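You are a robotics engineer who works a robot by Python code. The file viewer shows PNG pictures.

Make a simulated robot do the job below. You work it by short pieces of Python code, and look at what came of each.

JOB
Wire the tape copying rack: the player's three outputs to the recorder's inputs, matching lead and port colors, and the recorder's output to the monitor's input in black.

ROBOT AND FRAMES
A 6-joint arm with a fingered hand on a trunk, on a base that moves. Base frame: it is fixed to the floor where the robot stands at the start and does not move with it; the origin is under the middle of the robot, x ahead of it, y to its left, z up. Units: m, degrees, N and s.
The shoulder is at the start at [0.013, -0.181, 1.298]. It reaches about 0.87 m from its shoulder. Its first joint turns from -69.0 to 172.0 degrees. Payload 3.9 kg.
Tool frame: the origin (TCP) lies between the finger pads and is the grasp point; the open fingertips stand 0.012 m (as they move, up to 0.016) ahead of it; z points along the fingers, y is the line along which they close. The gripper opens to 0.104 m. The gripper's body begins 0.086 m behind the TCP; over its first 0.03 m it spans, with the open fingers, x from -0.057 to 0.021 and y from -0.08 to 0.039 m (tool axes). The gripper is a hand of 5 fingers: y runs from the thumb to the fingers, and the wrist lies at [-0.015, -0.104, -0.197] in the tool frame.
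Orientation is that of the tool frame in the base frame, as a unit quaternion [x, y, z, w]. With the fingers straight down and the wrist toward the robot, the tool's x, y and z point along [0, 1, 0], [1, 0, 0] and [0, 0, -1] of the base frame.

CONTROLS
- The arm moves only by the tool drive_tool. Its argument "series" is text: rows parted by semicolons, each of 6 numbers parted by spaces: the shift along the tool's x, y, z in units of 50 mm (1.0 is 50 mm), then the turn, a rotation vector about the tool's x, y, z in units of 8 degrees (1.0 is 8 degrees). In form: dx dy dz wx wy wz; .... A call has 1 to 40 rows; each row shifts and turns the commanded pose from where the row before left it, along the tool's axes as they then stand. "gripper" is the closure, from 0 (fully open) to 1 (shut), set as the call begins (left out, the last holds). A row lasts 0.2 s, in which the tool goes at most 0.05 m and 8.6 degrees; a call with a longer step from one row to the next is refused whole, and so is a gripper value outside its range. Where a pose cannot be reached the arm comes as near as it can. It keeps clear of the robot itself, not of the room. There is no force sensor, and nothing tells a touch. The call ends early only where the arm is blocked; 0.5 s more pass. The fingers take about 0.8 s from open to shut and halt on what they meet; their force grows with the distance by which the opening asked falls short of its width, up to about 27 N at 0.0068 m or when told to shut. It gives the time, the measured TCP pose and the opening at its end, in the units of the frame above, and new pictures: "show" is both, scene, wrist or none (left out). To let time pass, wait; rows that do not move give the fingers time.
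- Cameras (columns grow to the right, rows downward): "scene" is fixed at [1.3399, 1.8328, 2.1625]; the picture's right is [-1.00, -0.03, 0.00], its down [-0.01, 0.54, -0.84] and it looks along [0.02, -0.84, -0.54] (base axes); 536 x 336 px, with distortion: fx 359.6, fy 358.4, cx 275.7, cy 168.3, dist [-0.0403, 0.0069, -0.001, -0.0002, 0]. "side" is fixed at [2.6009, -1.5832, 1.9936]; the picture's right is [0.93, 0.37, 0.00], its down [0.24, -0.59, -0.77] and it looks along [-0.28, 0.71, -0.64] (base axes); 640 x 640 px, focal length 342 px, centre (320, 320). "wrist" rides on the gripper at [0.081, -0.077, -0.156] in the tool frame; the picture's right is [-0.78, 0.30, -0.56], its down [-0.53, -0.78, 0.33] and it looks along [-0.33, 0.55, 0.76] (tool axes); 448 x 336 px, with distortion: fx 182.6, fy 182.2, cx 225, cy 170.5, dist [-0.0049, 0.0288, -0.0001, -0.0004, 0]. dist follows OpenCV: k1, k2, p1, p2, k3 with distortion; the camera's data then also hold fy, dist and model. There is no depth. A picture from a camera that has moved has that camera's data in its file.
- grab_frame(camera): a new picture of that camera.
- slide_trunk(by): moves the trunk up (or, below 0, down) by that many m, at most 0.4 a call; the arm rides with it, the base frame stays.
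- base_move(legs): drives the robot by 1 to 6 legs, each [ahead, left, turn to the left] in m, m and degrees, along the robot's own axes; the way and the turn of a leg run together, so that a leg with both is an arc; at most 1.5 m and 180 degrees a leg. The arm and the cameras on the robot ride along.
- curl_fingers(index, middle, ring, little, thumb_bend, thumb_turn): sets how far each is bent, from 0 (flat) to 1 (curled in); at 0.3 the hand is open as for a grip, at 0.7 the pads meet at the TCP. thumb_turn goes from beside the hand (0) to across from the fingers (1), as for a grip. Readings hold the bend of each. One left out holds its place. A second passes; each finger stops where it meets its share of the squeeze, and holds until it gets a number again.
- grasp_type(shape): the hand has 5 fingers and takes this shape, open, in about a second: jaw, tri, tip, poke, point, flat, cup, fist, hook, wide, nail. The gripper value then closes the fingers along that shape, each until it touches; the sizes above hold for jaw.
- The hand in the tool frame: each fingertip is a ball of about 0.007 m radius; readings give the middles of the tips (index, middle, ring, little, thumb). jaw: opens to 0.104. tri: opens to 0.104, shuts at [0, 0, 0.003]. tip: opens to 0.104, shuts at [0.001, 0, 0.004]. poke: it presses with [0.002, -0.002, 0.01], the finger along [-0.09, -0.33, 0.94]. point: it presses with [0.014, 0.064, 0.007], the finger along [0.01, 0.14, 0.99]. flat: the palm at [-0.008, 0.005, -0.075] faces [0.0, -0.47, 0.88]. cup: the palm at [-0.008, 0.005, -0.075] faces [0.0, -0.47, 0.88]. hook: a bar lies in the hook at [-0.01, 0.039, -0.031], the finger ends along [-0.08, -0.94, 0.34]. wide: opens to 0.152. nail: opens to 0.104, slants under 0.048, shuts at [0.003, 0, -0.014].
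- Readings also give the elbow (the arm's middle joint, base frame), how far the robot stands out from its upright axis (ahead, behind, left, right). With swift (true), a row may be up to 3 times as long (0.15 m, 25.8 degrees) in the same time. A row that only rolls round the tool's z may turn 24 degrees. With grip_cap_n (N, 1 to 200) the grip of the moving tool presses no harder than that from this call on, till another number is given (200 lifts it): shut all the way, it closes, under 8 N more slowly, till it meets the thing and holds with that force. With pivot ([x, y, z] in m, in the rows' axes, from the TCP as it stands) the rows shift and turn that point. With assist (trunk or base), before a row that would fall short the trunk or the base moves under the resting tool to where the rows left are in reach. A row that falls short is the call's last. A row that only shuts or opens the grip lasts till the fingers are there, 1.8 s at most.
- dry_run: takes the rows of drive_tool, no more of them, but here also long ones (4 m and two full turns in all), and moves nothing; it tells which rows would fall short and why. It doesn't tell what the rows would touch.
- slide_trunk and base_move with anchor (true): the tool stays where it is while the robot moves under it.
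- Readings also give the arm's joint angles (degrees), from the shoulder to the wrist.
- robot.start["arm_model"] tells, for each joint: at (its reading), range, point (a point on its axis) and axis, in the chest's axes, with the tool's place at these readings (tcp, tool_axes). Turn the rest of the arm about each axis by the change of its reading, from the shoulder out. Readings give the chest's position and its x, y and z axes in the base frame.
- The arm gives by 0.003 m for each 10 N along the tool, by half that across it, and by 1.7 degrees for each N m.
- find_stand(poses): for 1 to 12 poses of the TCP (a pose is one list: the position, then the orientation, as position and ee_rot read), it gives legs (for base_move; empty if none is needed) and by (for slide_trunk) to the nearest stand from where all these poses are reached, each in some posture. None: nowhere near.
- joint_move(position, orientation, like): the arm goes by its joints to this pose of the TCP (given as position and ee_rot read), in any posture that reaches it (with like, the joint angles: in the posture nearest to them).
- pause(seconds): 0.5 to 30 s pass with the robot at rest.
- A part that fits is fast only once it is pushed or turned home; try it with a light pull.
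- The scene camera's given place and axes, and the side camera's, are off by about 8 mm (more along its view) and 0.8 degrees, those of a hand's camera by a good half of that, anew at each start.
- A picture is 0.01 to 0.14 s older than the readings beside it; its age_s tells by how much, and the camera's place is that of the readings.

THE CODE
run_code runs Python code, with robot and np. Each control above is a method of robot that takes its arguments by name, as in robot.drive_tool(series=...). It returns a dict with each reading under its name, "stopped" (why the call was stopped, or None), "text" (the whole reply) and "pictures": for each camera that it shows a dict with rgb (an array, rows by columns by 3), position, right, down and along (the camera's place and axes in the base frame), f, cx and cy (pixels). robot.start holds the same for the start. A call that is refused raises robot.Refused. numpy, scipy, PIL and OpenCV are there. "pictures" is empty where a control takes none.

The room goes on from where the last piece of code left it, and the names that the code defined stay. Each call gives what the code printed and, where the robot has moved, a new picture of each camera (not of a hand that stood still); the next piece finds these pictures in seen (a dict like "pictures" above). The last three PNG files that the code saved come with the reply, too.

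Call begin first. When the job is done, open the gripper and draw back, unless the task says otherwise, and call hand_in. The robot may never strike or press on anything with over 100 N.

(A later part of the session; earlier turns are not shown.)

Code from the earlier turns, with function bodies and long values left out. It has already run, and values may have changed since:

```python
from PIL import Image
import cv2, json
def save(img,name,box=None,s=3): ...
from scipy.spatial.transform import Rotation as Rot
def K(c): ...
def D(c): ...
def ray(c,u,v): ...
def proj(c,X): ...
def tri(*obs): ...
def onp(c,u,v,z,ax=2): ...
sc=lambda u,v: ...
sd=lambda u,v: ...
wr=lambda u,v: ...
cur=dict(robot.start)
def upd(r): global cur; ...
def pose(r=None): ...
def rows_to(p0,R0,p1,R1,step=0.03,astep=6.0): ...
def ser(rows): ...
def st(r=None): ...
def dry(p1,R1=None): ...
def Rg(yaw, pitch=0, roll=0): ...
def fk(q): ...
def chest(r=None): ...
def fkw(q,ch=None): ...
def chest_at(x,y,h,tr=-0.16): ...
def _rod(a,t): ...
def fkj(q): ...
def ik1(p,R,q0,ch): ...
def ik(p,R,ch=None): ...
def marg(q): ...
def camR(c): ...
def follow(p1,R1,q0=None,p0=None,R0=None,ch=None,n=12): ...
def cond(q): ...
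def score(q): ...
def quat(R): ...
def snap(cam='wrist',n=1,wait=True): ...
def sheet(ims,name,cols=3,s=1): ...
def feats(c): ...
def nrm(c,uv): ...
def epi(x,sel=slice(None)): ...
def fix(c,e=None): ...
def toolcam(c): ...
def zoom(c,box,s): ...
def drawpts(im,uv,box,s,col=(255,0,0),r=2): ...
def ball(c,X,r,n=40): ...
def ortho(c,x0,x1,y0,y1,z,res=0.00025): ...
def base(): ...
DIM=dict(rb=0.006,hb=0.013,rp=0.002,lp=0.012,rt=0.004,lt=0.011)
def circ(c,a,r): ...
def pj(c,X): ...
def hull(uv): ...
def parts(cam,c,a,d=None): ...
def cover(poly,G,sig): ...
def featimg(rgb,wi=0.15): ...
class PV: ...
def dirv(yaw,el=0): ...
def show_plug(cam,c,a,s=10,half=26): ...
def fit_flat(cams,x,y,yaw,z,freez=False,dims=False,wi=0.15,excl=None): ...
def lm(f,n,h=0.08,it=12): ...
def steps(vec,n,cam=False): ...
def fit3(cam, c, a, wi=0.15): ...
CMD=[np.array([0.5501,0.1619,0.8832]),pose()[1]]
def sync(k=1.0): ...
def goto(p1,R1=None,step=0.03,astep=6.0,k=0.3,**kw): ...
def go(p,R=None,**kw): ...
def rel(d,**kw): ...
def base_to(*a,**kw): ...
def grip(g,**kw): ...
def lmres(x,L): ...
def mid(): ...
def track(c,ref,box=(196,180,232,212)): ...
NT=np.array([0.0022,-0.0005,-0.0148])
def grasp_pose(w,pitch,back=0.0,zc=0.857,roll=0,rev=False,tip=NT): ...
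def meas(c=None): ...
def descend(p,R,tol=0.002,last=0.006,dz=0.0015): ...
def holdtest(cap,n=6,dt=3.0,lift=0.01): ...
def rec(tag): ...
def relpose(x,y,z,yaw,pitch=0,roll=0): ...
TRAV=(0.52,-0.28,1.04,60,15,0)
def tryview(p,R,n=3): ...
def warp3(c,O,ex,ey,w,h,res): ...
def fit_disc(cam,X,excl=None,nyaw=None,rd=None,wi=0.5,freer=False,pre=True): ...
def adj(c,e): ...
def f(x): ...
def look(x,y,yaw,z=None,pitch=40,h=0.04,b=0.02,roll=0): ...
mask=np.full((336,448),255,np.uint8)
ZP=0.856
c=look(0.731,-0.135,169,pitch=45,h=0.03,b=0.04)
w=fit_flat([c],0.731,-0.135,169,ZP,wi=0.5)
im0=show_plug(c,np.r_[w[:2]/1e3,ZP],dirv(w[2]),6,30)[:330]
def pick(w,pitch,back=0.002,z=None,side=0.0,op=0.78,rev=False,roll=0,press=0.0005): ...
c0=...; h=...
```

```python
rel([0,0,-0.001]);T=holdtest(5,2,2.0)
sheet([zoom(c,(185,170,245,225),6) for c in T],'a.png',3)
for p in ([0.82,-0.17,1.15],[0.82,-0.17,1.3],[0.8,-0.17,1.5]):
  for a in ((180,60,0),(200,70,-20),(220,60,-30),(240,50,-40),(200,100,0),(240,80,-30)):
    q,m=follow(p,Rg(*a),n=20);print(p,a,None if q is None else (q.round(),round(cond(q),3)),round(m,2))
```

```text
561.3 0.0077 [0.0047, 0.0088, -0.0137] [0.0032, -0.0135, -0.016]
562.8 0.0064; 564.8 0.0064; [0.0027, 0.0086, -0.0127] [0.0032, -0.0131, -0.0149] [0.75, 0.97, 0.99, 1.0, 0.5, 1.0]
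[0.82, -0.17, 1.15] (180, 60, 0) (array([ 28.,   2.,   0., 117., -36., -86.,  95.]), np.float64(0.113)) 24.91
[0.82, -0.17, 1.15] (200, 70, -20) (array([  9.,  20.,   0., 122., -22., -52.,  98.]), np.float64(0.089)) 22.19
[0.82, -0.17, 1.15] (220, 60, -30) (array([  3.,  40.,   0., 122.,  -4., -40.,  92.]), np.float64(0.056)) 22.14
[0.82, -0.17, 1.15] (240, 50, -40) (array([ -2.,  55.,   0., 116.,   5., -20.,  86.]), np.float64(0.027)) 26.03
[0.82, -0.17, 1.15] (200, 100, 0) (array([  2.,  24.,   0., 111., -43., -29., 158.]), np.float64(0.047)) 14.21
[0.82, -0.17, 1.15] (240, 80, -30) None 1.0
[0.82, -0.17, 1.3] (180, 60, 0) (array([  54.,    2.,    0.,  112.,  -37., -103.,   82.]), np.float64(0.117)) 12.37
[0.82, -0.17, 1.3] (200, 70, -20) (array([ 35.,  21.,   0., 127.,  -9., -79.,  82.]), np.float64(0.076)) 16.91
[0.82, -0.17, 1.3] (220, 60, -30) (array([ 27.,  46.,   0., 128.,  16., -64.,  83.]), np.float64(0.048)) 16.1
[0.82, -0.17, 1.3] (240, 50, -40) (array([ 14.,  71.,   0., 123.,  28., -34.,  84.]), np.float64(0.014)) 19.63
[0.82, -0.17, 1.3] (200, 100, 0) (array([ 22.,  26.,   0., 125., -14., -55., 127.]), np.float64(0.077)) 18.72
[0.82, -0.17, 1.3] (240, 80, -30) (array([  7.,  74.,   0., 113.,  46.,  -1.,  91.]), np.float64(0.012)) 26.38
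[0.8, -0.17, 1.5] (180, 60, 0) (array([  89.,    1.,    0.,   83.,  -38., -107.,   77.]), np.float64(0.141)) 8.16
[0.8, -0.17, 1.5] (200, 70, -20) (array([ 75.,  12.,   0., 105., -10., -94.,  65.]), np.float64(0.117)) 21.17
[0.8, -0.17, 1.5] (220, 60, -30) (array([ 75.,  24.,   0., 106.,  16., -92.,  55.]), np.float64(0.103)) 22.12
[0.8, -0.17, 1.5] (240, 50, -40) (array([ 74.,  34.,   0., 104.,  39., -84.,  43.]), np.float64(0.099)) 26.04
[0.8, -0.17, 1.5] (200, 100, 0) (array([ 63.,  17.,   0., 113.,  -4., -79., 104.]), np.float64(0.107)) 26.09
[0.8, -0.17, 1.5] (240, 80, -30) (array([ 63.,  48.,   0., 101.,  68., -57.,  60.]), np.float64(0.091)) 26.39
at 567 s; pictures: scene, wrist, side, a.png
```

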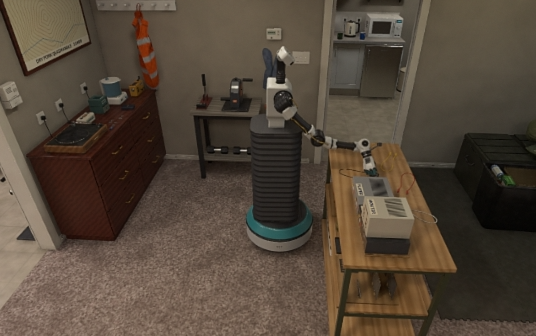

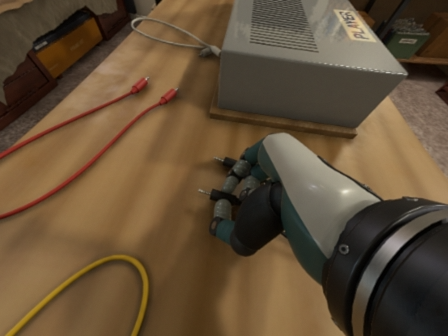

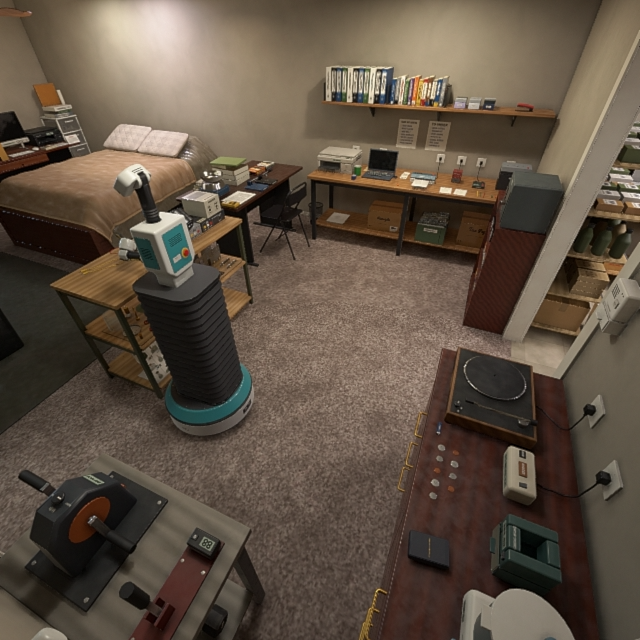

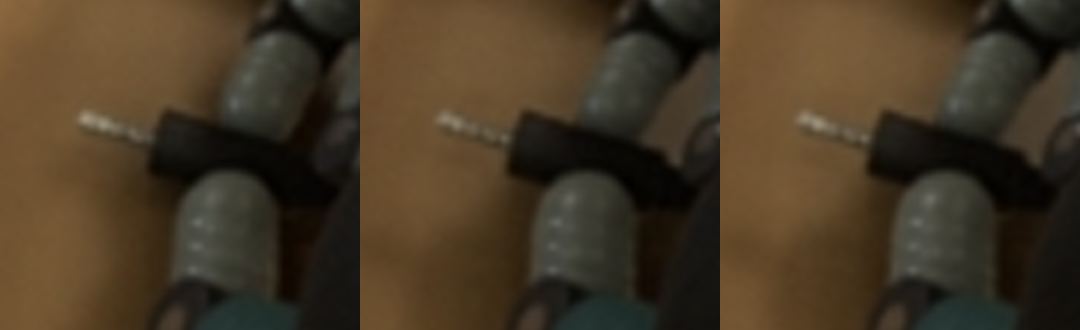

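```python
T=[];SS=[]
def chk(tag=''):
    c=fix(snap(n=1));T.append(c);print(tag,cur['time'],cur['gripper_width'])
    if cur['gripper_width']<0.004: raise Exception('grip changed')
    return c
for p,a in (([0.78,-0.17,0.97],(175,40,0)),([0.81,-0.17,1.08],(185,60,-5)),([0.82,-0.17,1.18],(195,75,-10)),([0.82,-0.17,1.28],(200,90,-5))):
    go(p,Rg(*a),step=0.012,astep=3);chk(p);SS.append(zoom(snap('scene',2,False),(310,90,420,210),4))
sheet([zoom(c,(185,170,245,225),5) for c in T],'a.png',4);sheet(SS,'b.png',4,0.8)
```

```text
[0.78, -0.17, 0.97] 570.2 0.0064
[0.81, -0.17, 1.08] 574.1 0.0063
[0.82, -0.17, 1.18] 577.2 0.0063
[0.82, -0.17, 1.28] 580.2 0.0063
at 580 s; pictures: scene, wrist, side, a.png, b.png
```

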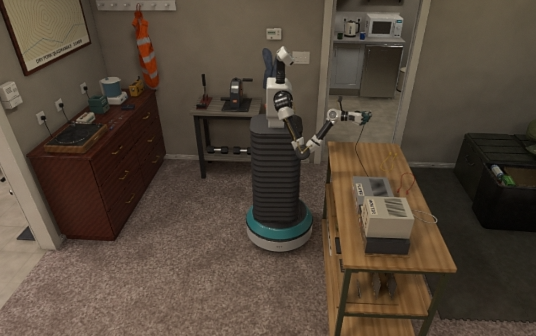

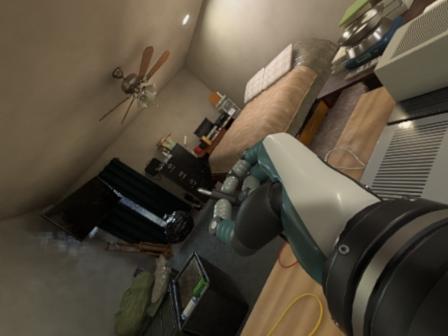

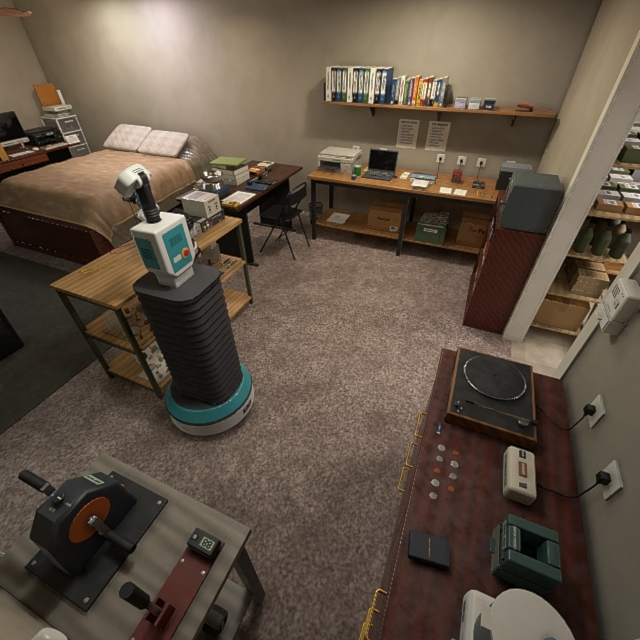

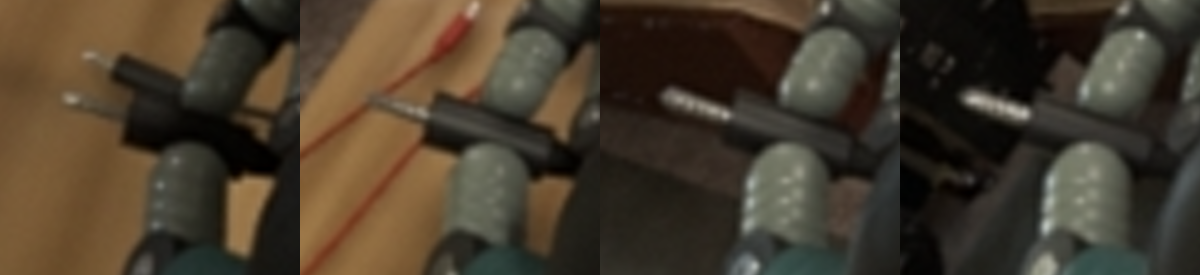

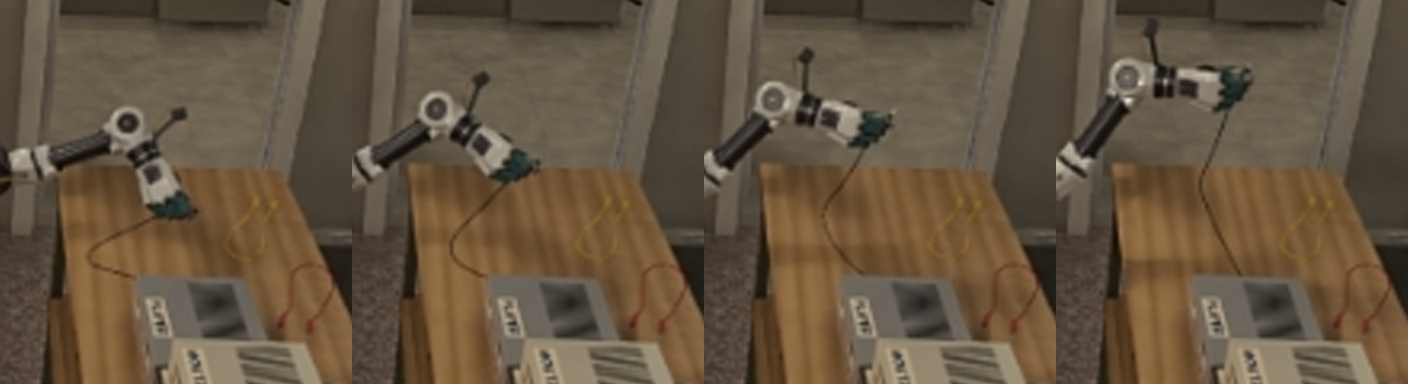

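```python
T=[]
for p,a in (([0.81,-0.17,1.38],(200,100,0)),([0.80,-0.17,1.46],(200,100,0)),([0.80,-0.17,1.53],(200,100,0))):
    go(p,Rg(*a),step=0.01,astep=3);chk(p)
upd(robot.pause(seconds=4));chk()
a=snap('scene',3,False);b=snap('side',3,False)
sheet([zoom(c,(185,170,245,225),5) for c in T],'a.png',4);sheet([zoom(a,(320,50,420,200),5),zoom(b,(100,130,200,280),5)],'b.png',2)
```

```text
[0.81, -0.17, 1.38] 584.1 0.0065
[0.8, -0.17, 1.46] 587.1 0.0065
[0.8, -0.17, 1.53] 589.7 0.0065
 594.2 0.0065
at 594 s; pictures: scene, wrist, side, a.png, b.png
```

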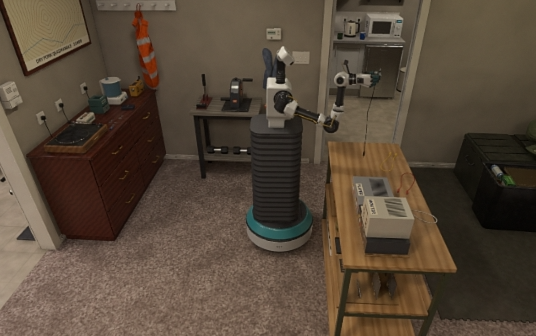

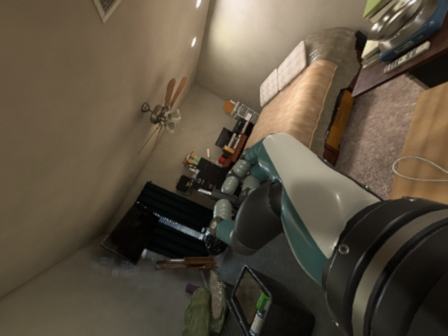

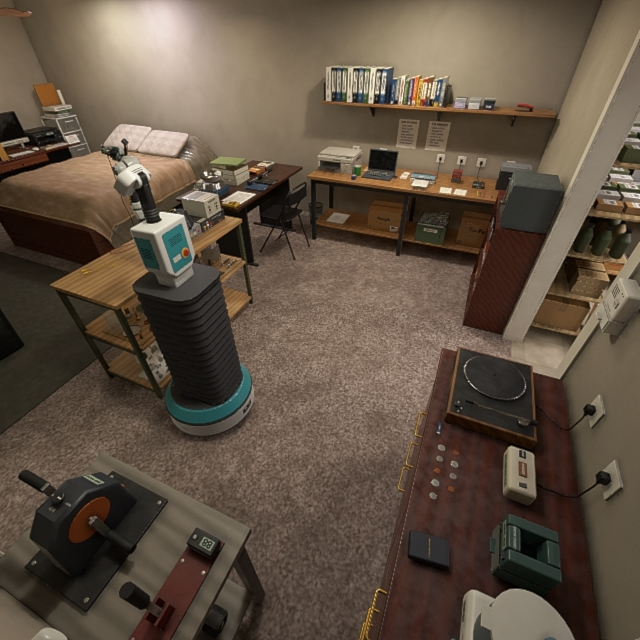

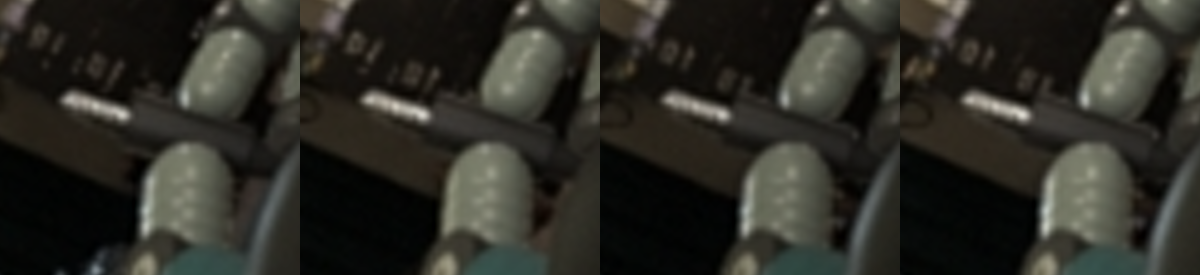

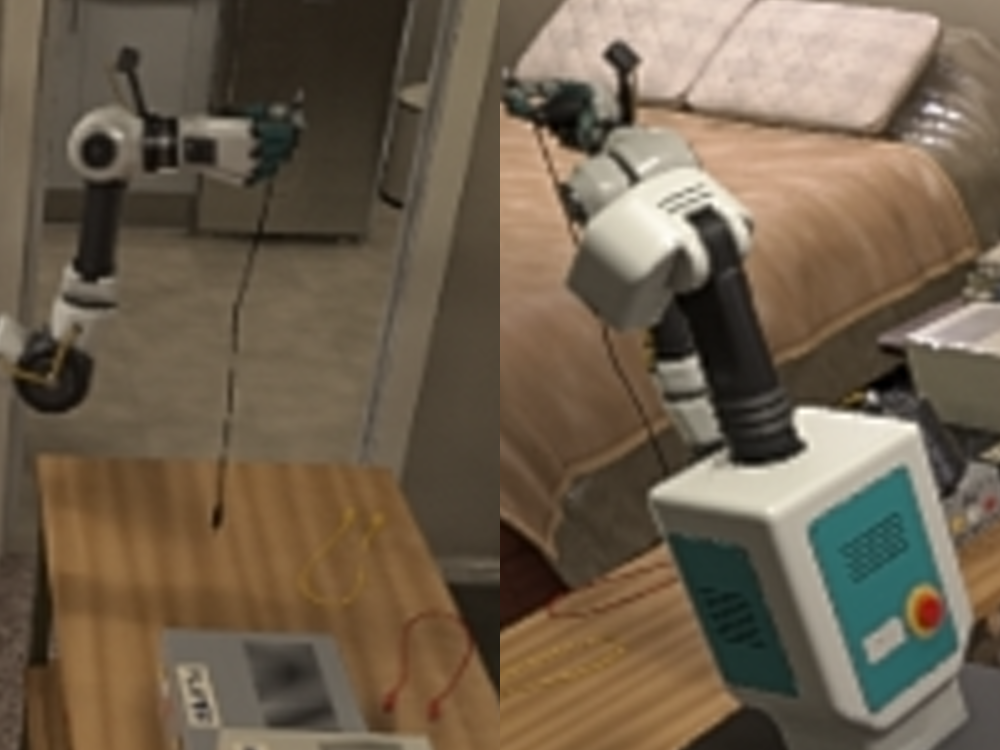

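```python
print(onp(a,363.2,156.6,-0.17,1),proj(a,pose()[0]+pose()[1]@NT))
base_to(1.37,-0.27);chk()
for p,aa in (([0.78,0.05,1.53],(240,90,-20)),([0.78,0.05,1.53],(260,80,-30)),([0.8,0.15,1.35],(260,70,-30)),([0.8,0.05,1.35],(260,70,-20)),([0.84,0.06,1.2],(265,50,-10)),([0.86,0.06,0.95],(265,30,0)),([0.86,0.06,0.95],(240,30,0))):
    q=ik1(p,Rg(*aa),cur['joint angles'],chest());print(p,aa,None if q is None else (q.round(),round(cond(q),3)))
```

```text
[ 0.8314 -0.17    0.9845] [[378.6984  74.1113]]
base [1.3715, -0.2696, -179.4] tcp [0.8033, 0.0653, 1.5288]
 597.9 0.0065
[0.78, 0.05, 1.53] (240, 90, -20) (array([ 70.,  40.,   0.,  95.,  64., -61.,  69.]), np.float64(0.1))
[0.78, 0.05, 1.53] (260, 80, -30) (array([ 82.,  39.,   0.,  73.,  88., -71.,  36.]), np.float64(0.078))
[0.8, 0.15, 1.35] (260, 70, -30) (array([ 54.,  60.,   0.,  75., 114., -63.,  13.]), np.float64(0.064))
[0.8, 0.05, 1.35] (260, 70, -20) (array([ 48.,  55.,   0.,  97.,  96., -59.,  41.]), np.float64(0.078))
[0.84, 0.06, 1.2] (265, 50, -10) (array([ 26.,  67.,   0., 107.,  96., -57.,  37.]), np.float64(0.051))
[0.86, 0.06, 0.95] (265, 30, 0) (array([-53., 133.,   0., 106., 107.,  19.,  46.]), np.float64(0.039))
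[0.86, 0.06, 0.95] (240, 30, 0) (array([  5.,  37.,   0., 114.,  30., -68.,  57.]), np.float64(0.089))
at 598 s; pictures: scene, wrist, side
```

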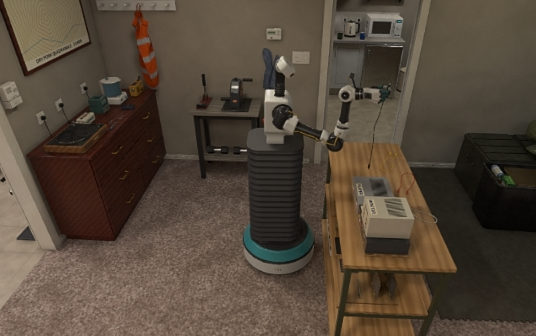

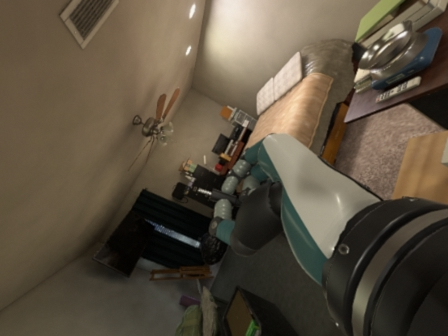

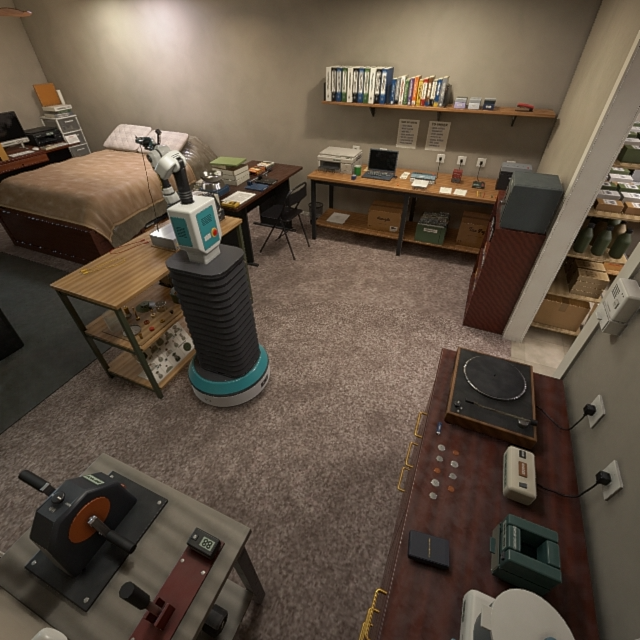

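```python
T=[];SS=[]
def ss(): SS.append(zoom(snap('scene',2,False),(330,80,430,220),4))
go([0.79,0.03,1.53],Rg(250,90,-15),step=0.01,astep=3);upd(robot.pause(seconds=4));chk();ss()
go([0.79,0.03,1.49],Rg(250,90,-15),step=0.005);chk();ss()
go([0.79,0.11,1.44],Rg(250,85,-15),step=0.008);chk();ss()
go([0.80,0.13,1.33],Rg(250,75,-15),step=0.008);chk();ss()
sheet(SS,'b.png',4,0.85)
```

```text
608.7 0.0065
 611.3 0.0064
 614.6 0.0064
 618.9 0.0064
at 619 s; pictures: scene, wrist, side, b.png
```

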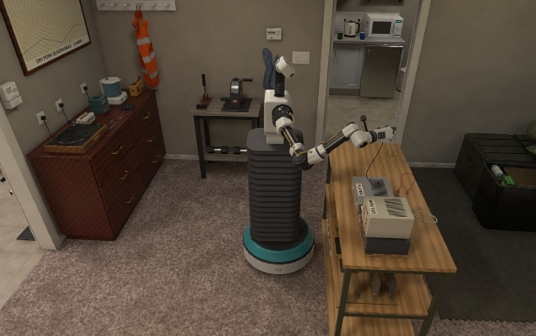

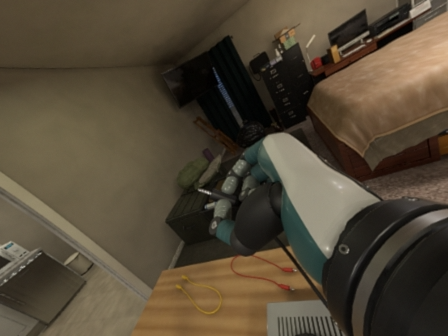

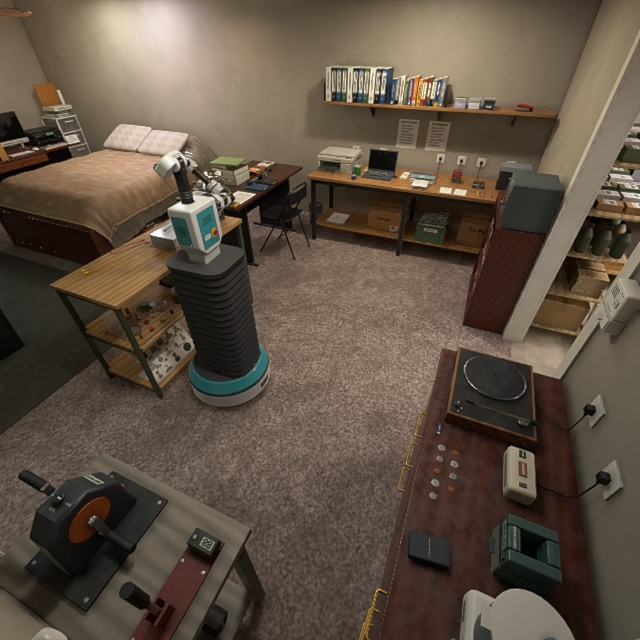

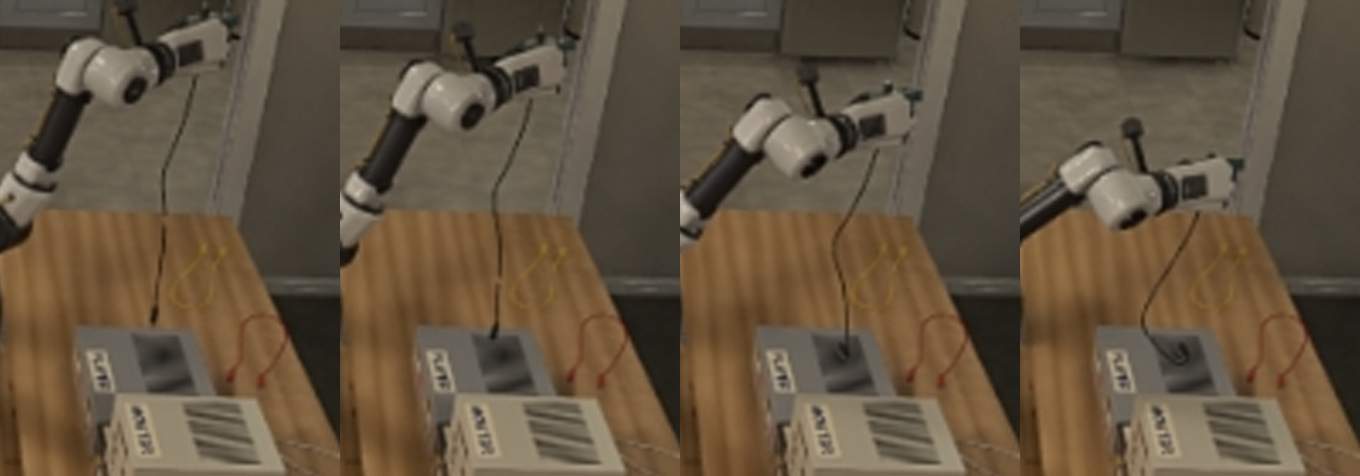

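```python
T=[];SS=[]
def ss(): SS.append(zoom(snap('scene',2,False),(330,120,430,230),5))
base_to(1.39,-0.15);chk();ss()
go([0.79,0.30,1.24],Rg(240,65,-15),step=0.008);upd(robot.pause(seconds=2));chk();ss()
go([0.80,0.27,1.18],Rg(240,55,-10),step=0.008);chk();ss()
sheet(SS,'b.png',3,0.9)
```

```text
base [1.391, -0.1498, -178.8] tcp [0.8168, 0.248, 1.3296]
 622.4 0.0064
 628.4 0.0064
 631.0 0.0064
at 631 s; pictures: scene, wrist, side, b.png
```

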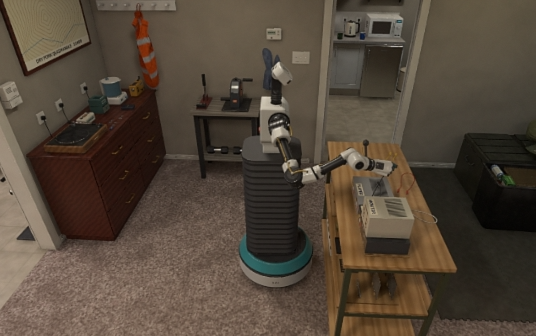

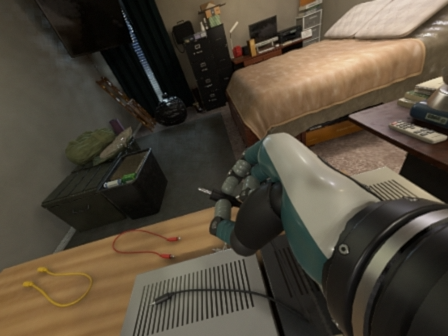

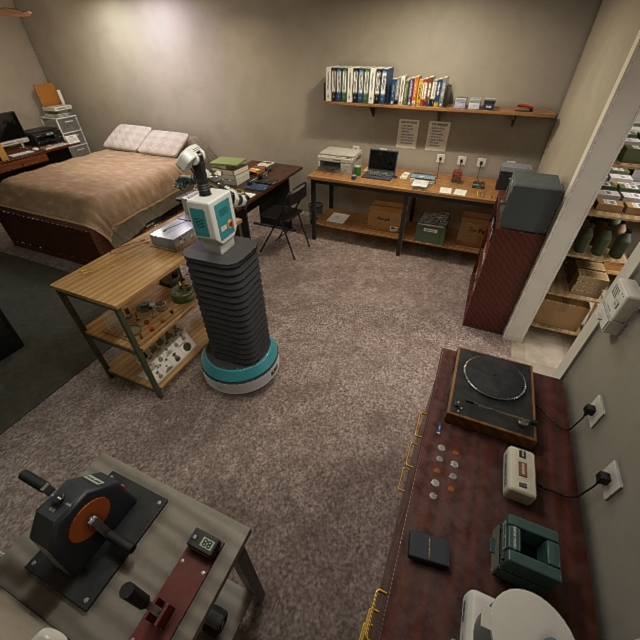

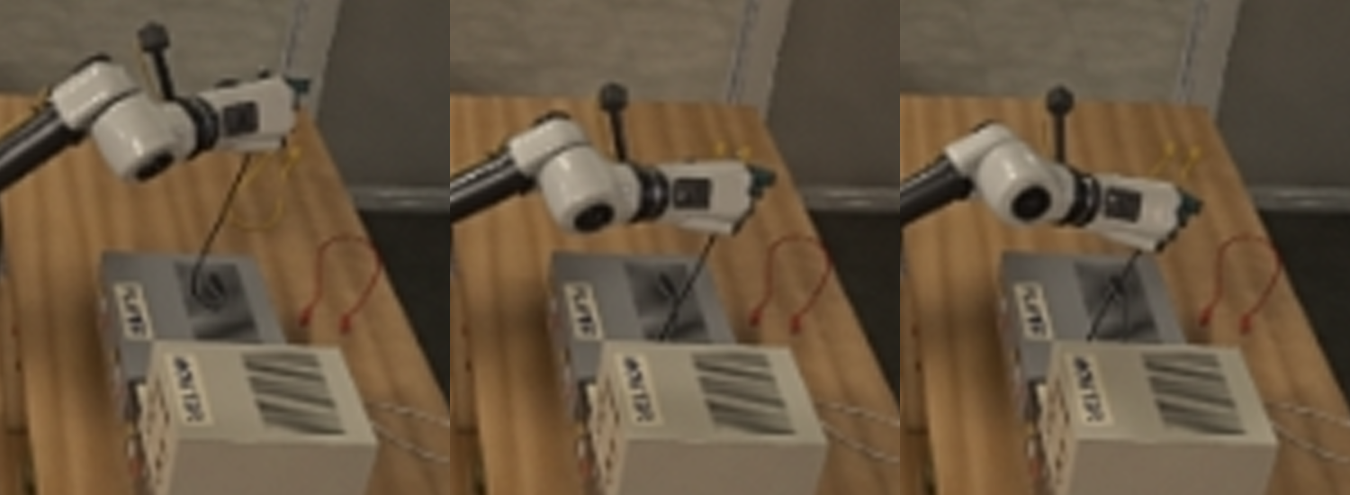

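```python
go([0.82,0.20,1.13],Rg(240,45,-5),step=0.008);chk()
base_to(1.40,-0.22);chk()
go([0.855,0.09,1.03],Rg(240,30,0),step=0.008);chk()
go([0.86,0.075,0.975],Rg(240,30,0),step=0.008);c=chk();st()
Image.fromarray(ortho(c,0.68,0.98,-0.03,0.35,0.949,0.0005)).save('a.png')
```

```text
634.3 0.0064
base [1.4003, -0.2203, -179.0] tcp [0.8282, 0.1297, 1.1312]
 637.1 0.0064
 640.8 0.0064
 643.4 0.0064
t 643.4 p [0.8606 0.076  0.9742] x [-0.438 -0.748  0.499] z [-0.249 -0.432 -0.867] w 0.0064 q [14.0, 25.1, 0.0, 112.7, 22.8, -77.6, 51.6]
at 643 s; pictures: scene, wrist, side, a.png
```

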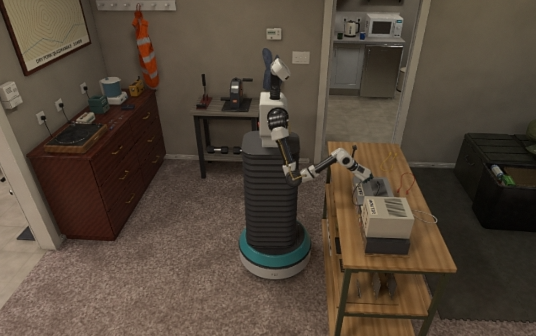

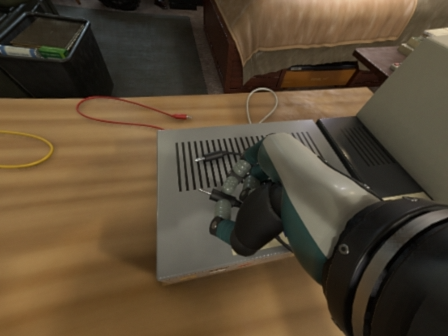

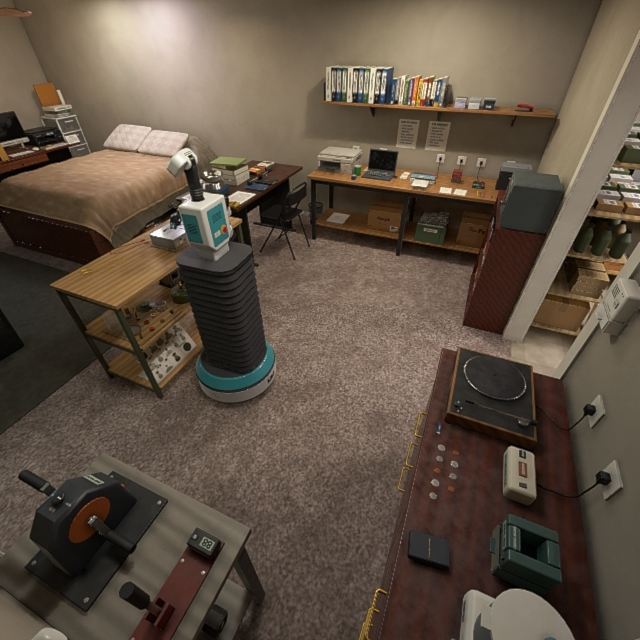

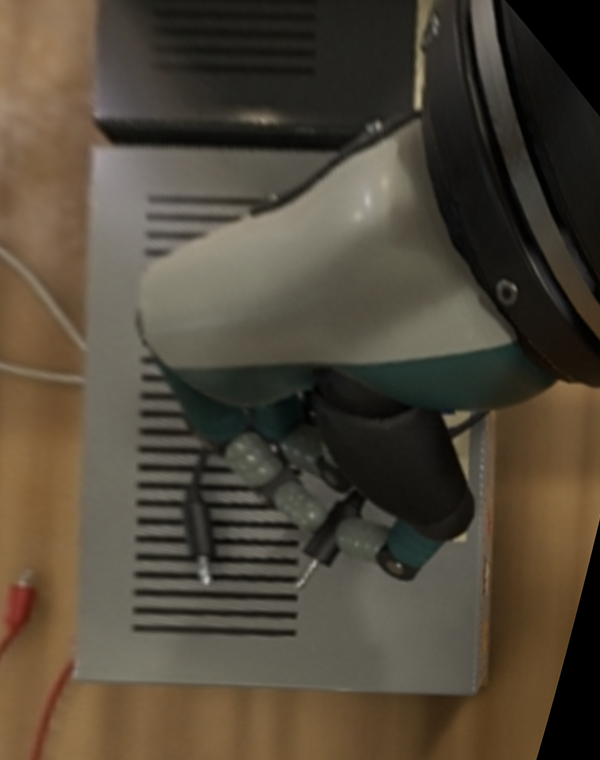

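```python
R=Rg(268,30,0);go(np.array([0.835,0.07,0.962])-R@NT,R,step=0.006,astep=3);chk()
e=descend(np.array([0.835,0.07,0.948])-R@NT,R,last=0.008,tol=0.002,dz=0.0015);print((meas()[0]+R@NT))
grip(0.78);rel([0,0,0.03])
go([0.92,0.14,1.08],Rg(210,30,0));c=fix(snap(n=2))
Image.fromarray(ortho(c,0.68,1.05,-0.03,0.38,0.947,0.0005)).save('a.png')
```

```text
646.4 0.0064
contact, err 0.0022 above goal 0.0027
[0.8358 0.0712 0.9507]
at 657 s; pictures: scene, wrist, side, a.png
```

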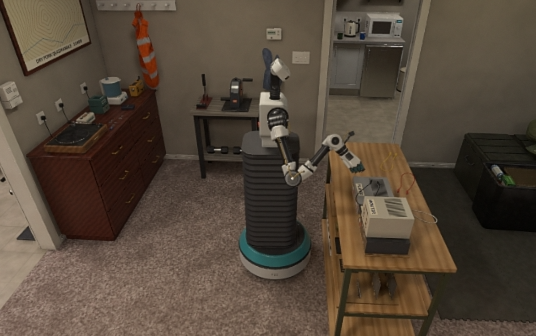

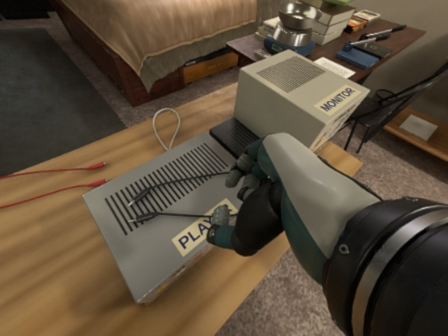

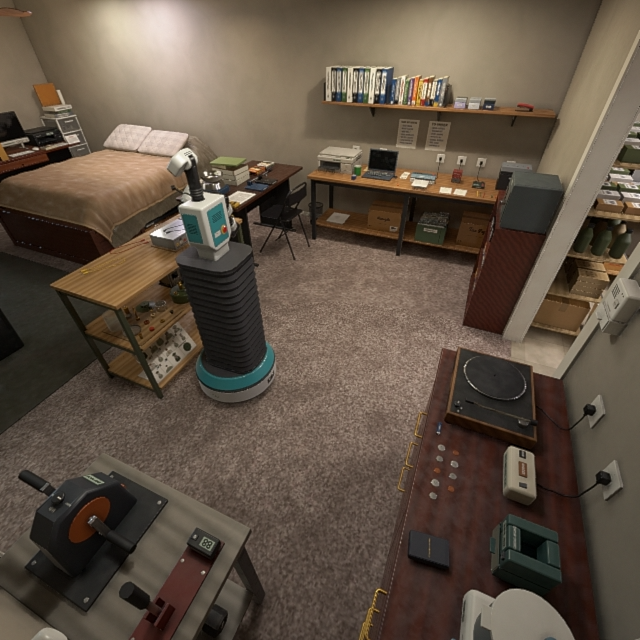

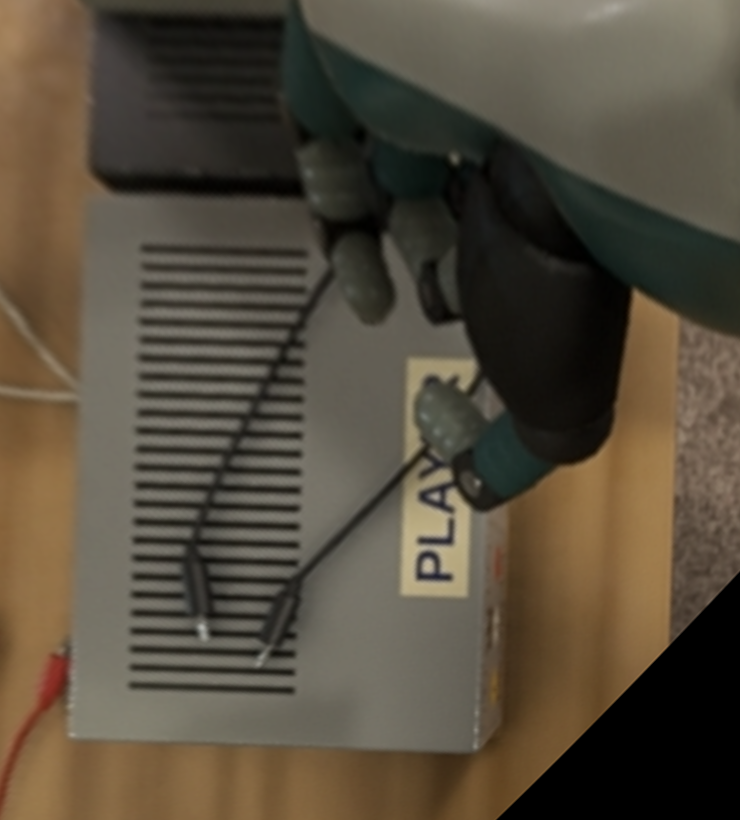

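```python
ZT=0.9475
go([0.97,0.2,1.03],Rg(180,35,0));c=fix(snap(n=2))
Image.fromarray(ortho(c,0.68,1.05,-0.03,0.38,0.944,0.0005)).save('a.png')
```

```text
at 659 s; pictures: scene, wrist, side, a.png
```

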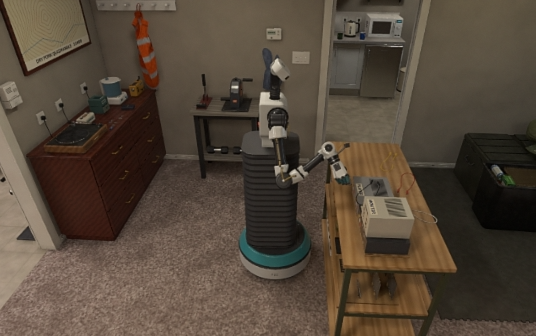

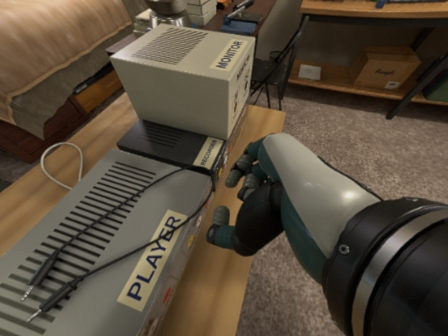

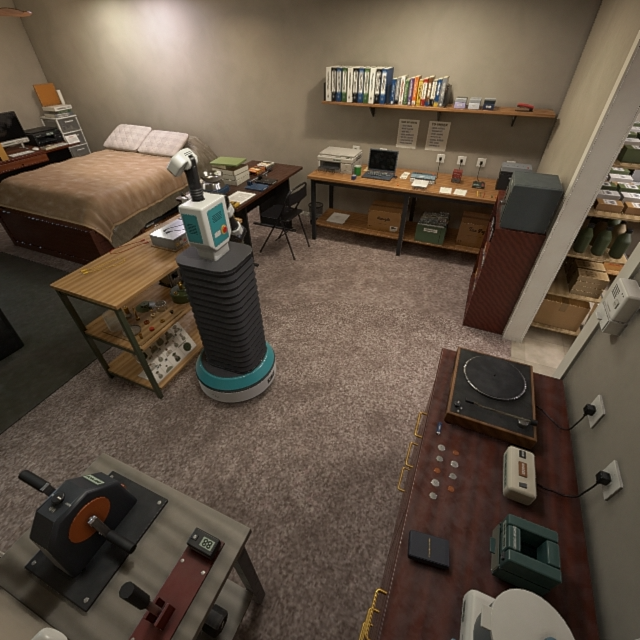

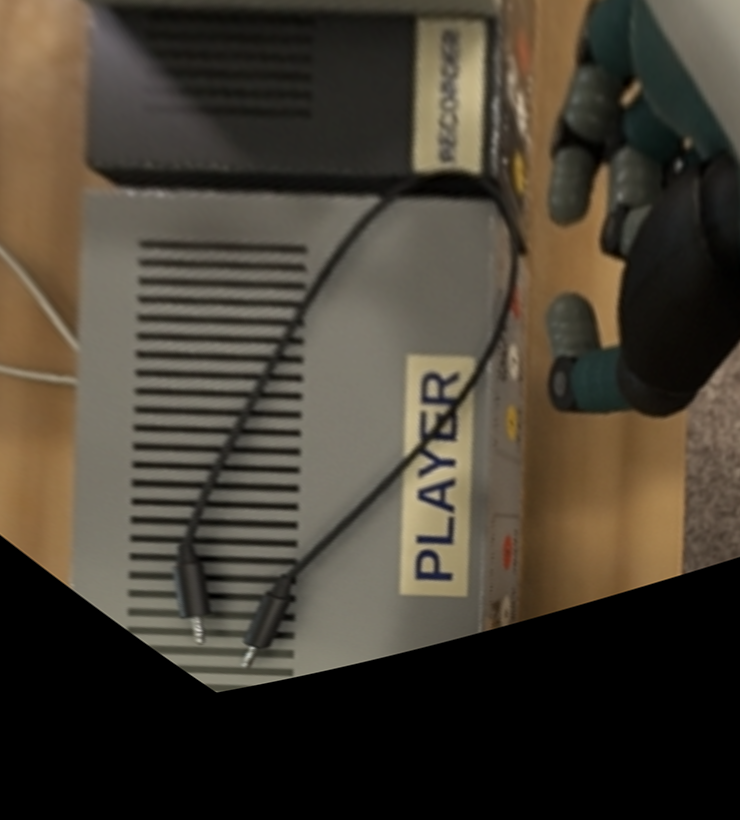

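```python
grip(0.95);R=Rg(180,10,0)
go(np.array([0.965,0.25,0.98])-R@NT,R);go(np.array([0.965,0.25,0.9505])-R@NT,R,step=0.008,k=0.5)
print(meas()[0]+R@NT)
rel([-0.04,0,0],step=0.005);print(meas()[0]+R@NT);rel([-0.035,0,0],step=0.005);print(meas()[0]+R@NT);rel([0.004,0,0]);rel([0,0,0.03]);grip(0.78)
go([0.98,0.2,1.03],Rg(180,35,0));c=fix(snap(n=2))
Image.fromarray(ortho(c,0.68,1.05,-0.03,0.38,0.944,0.0007)).save('a.png')
```

```text
[0.9655 0.2498 0.9504]
[0.9246 0.2511 0.9514]
[0.8891 0.2512 0.9512]
at 673 s; pictures: scene, wrist, side, a.png
```

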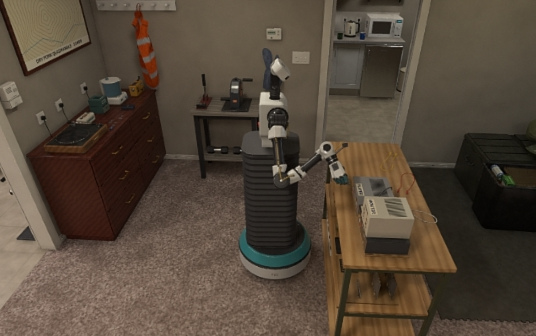

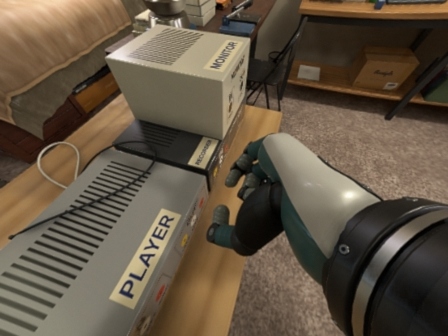

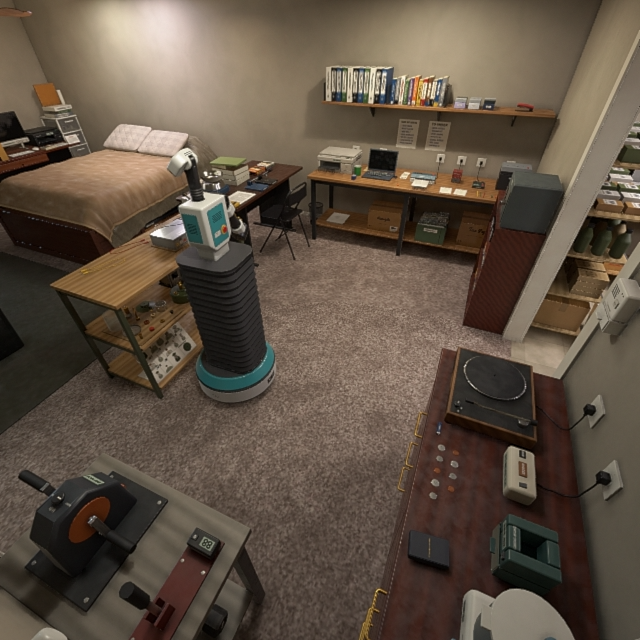

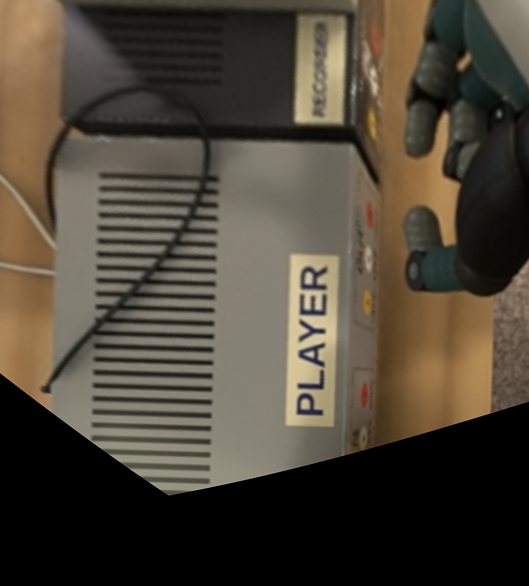

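```python
go([0.80,0.14,1.09],Rg(230,10,10));c=fix(snap(n=2));st()
a=snap('scene',3,False)
sheet([ortho(c,0.55,0.95,-0.03,0.37,0.9,0.00066)[:600,:600],zoom(a,(360,160,440,240),7.5)],'a.png',2)
```

```text
t 676.9 p [0.7983 0.1416 1.091 ] x [-0.657 -0.734  0.17 ] z [ 0.022 -0.243 -0.97 ] w 0.0224 q [52.2, 17.4, 0.0, 82.9, 4.5, -107.3, 36.7]
at 677 s; pictures: scene, wrist, side, a.png
```

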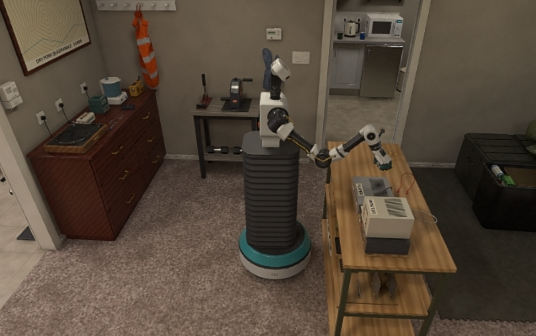

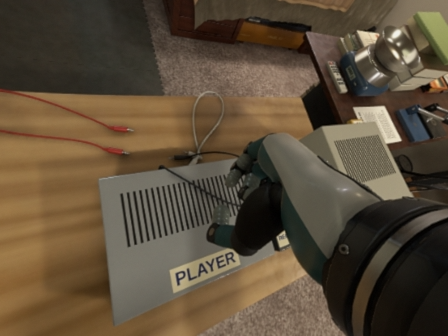

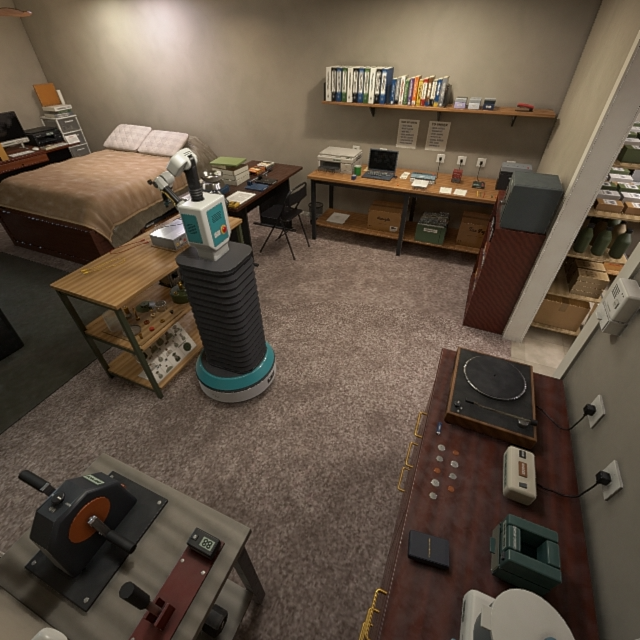

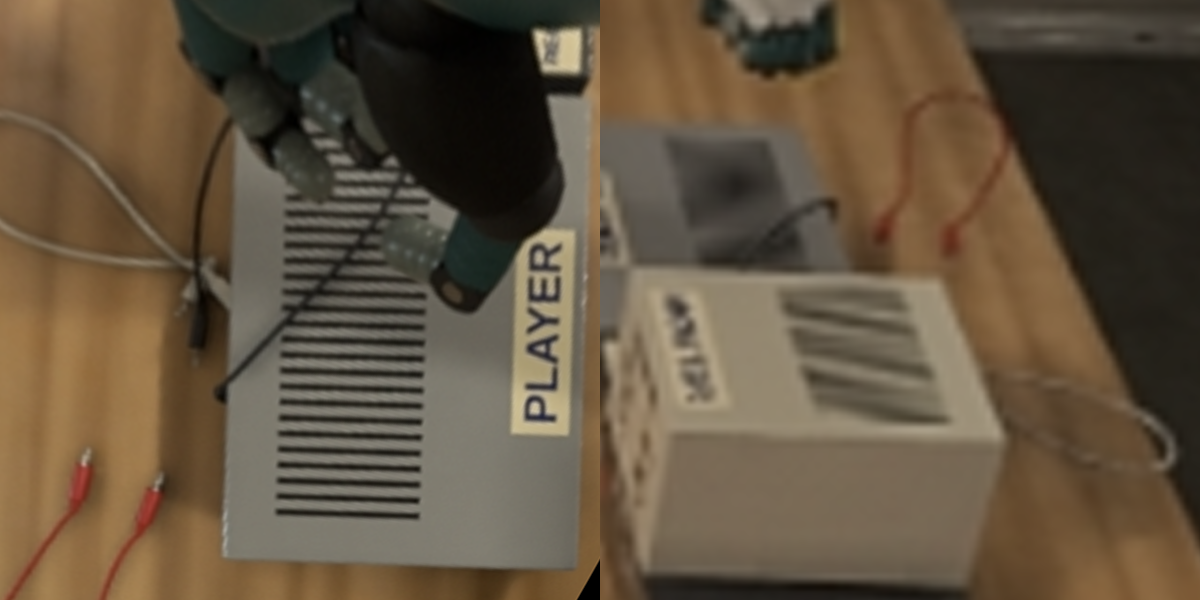

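```python
go(*relpose(*TRAV))
base_to(1.45,-0.6);base_to(1.33,-0.97);base_to(*base()[:2],150);base_to(0.905,-0.975)
c=look(0.570,-0.43,249,pitch=30,h=0.03,b=0.04);st()
w=fit_flat([c],0.570,-0.43,249,ZP);print(w[:3],fit_flat([c],0.533,-0.415,249,ZP)[:3])
Image.fromarray(show_plug(c,np.r_[w[:2]/1e3,ZP],dirv(w[2]),8,40)).save('a.png')
```

```text
base [1.4473, -0.5948, -178.3] tcp [0.9235, -0.3282, 1.0393]
base [1.338, -0.9673, -178.0] tcp [0.8057, -0.7052, 1.0383]
base [1.3307, -0.9673, 150.6] tcp [1.0226, -0.469, 1.0384]
base [0.9031, -0.9761, 150.2] tcp [0.5963, -0.4714, 1.0387]
t 694.5 p [ 0.5819 -0.3983  0.8724] x [-0.31  -0.808  0.5  ] z [-0.181 -0.467 -0.866] w 0.0224 q [31.3, 29.5, 0.0, 68.6, 62.7, -72.9, -11.3]
[ 571.1708 -428.4301  252.1197] [ 534.8375 -413.2697  248.4198]
at 694 s; pictures: scene, wrist, side, a.png
```

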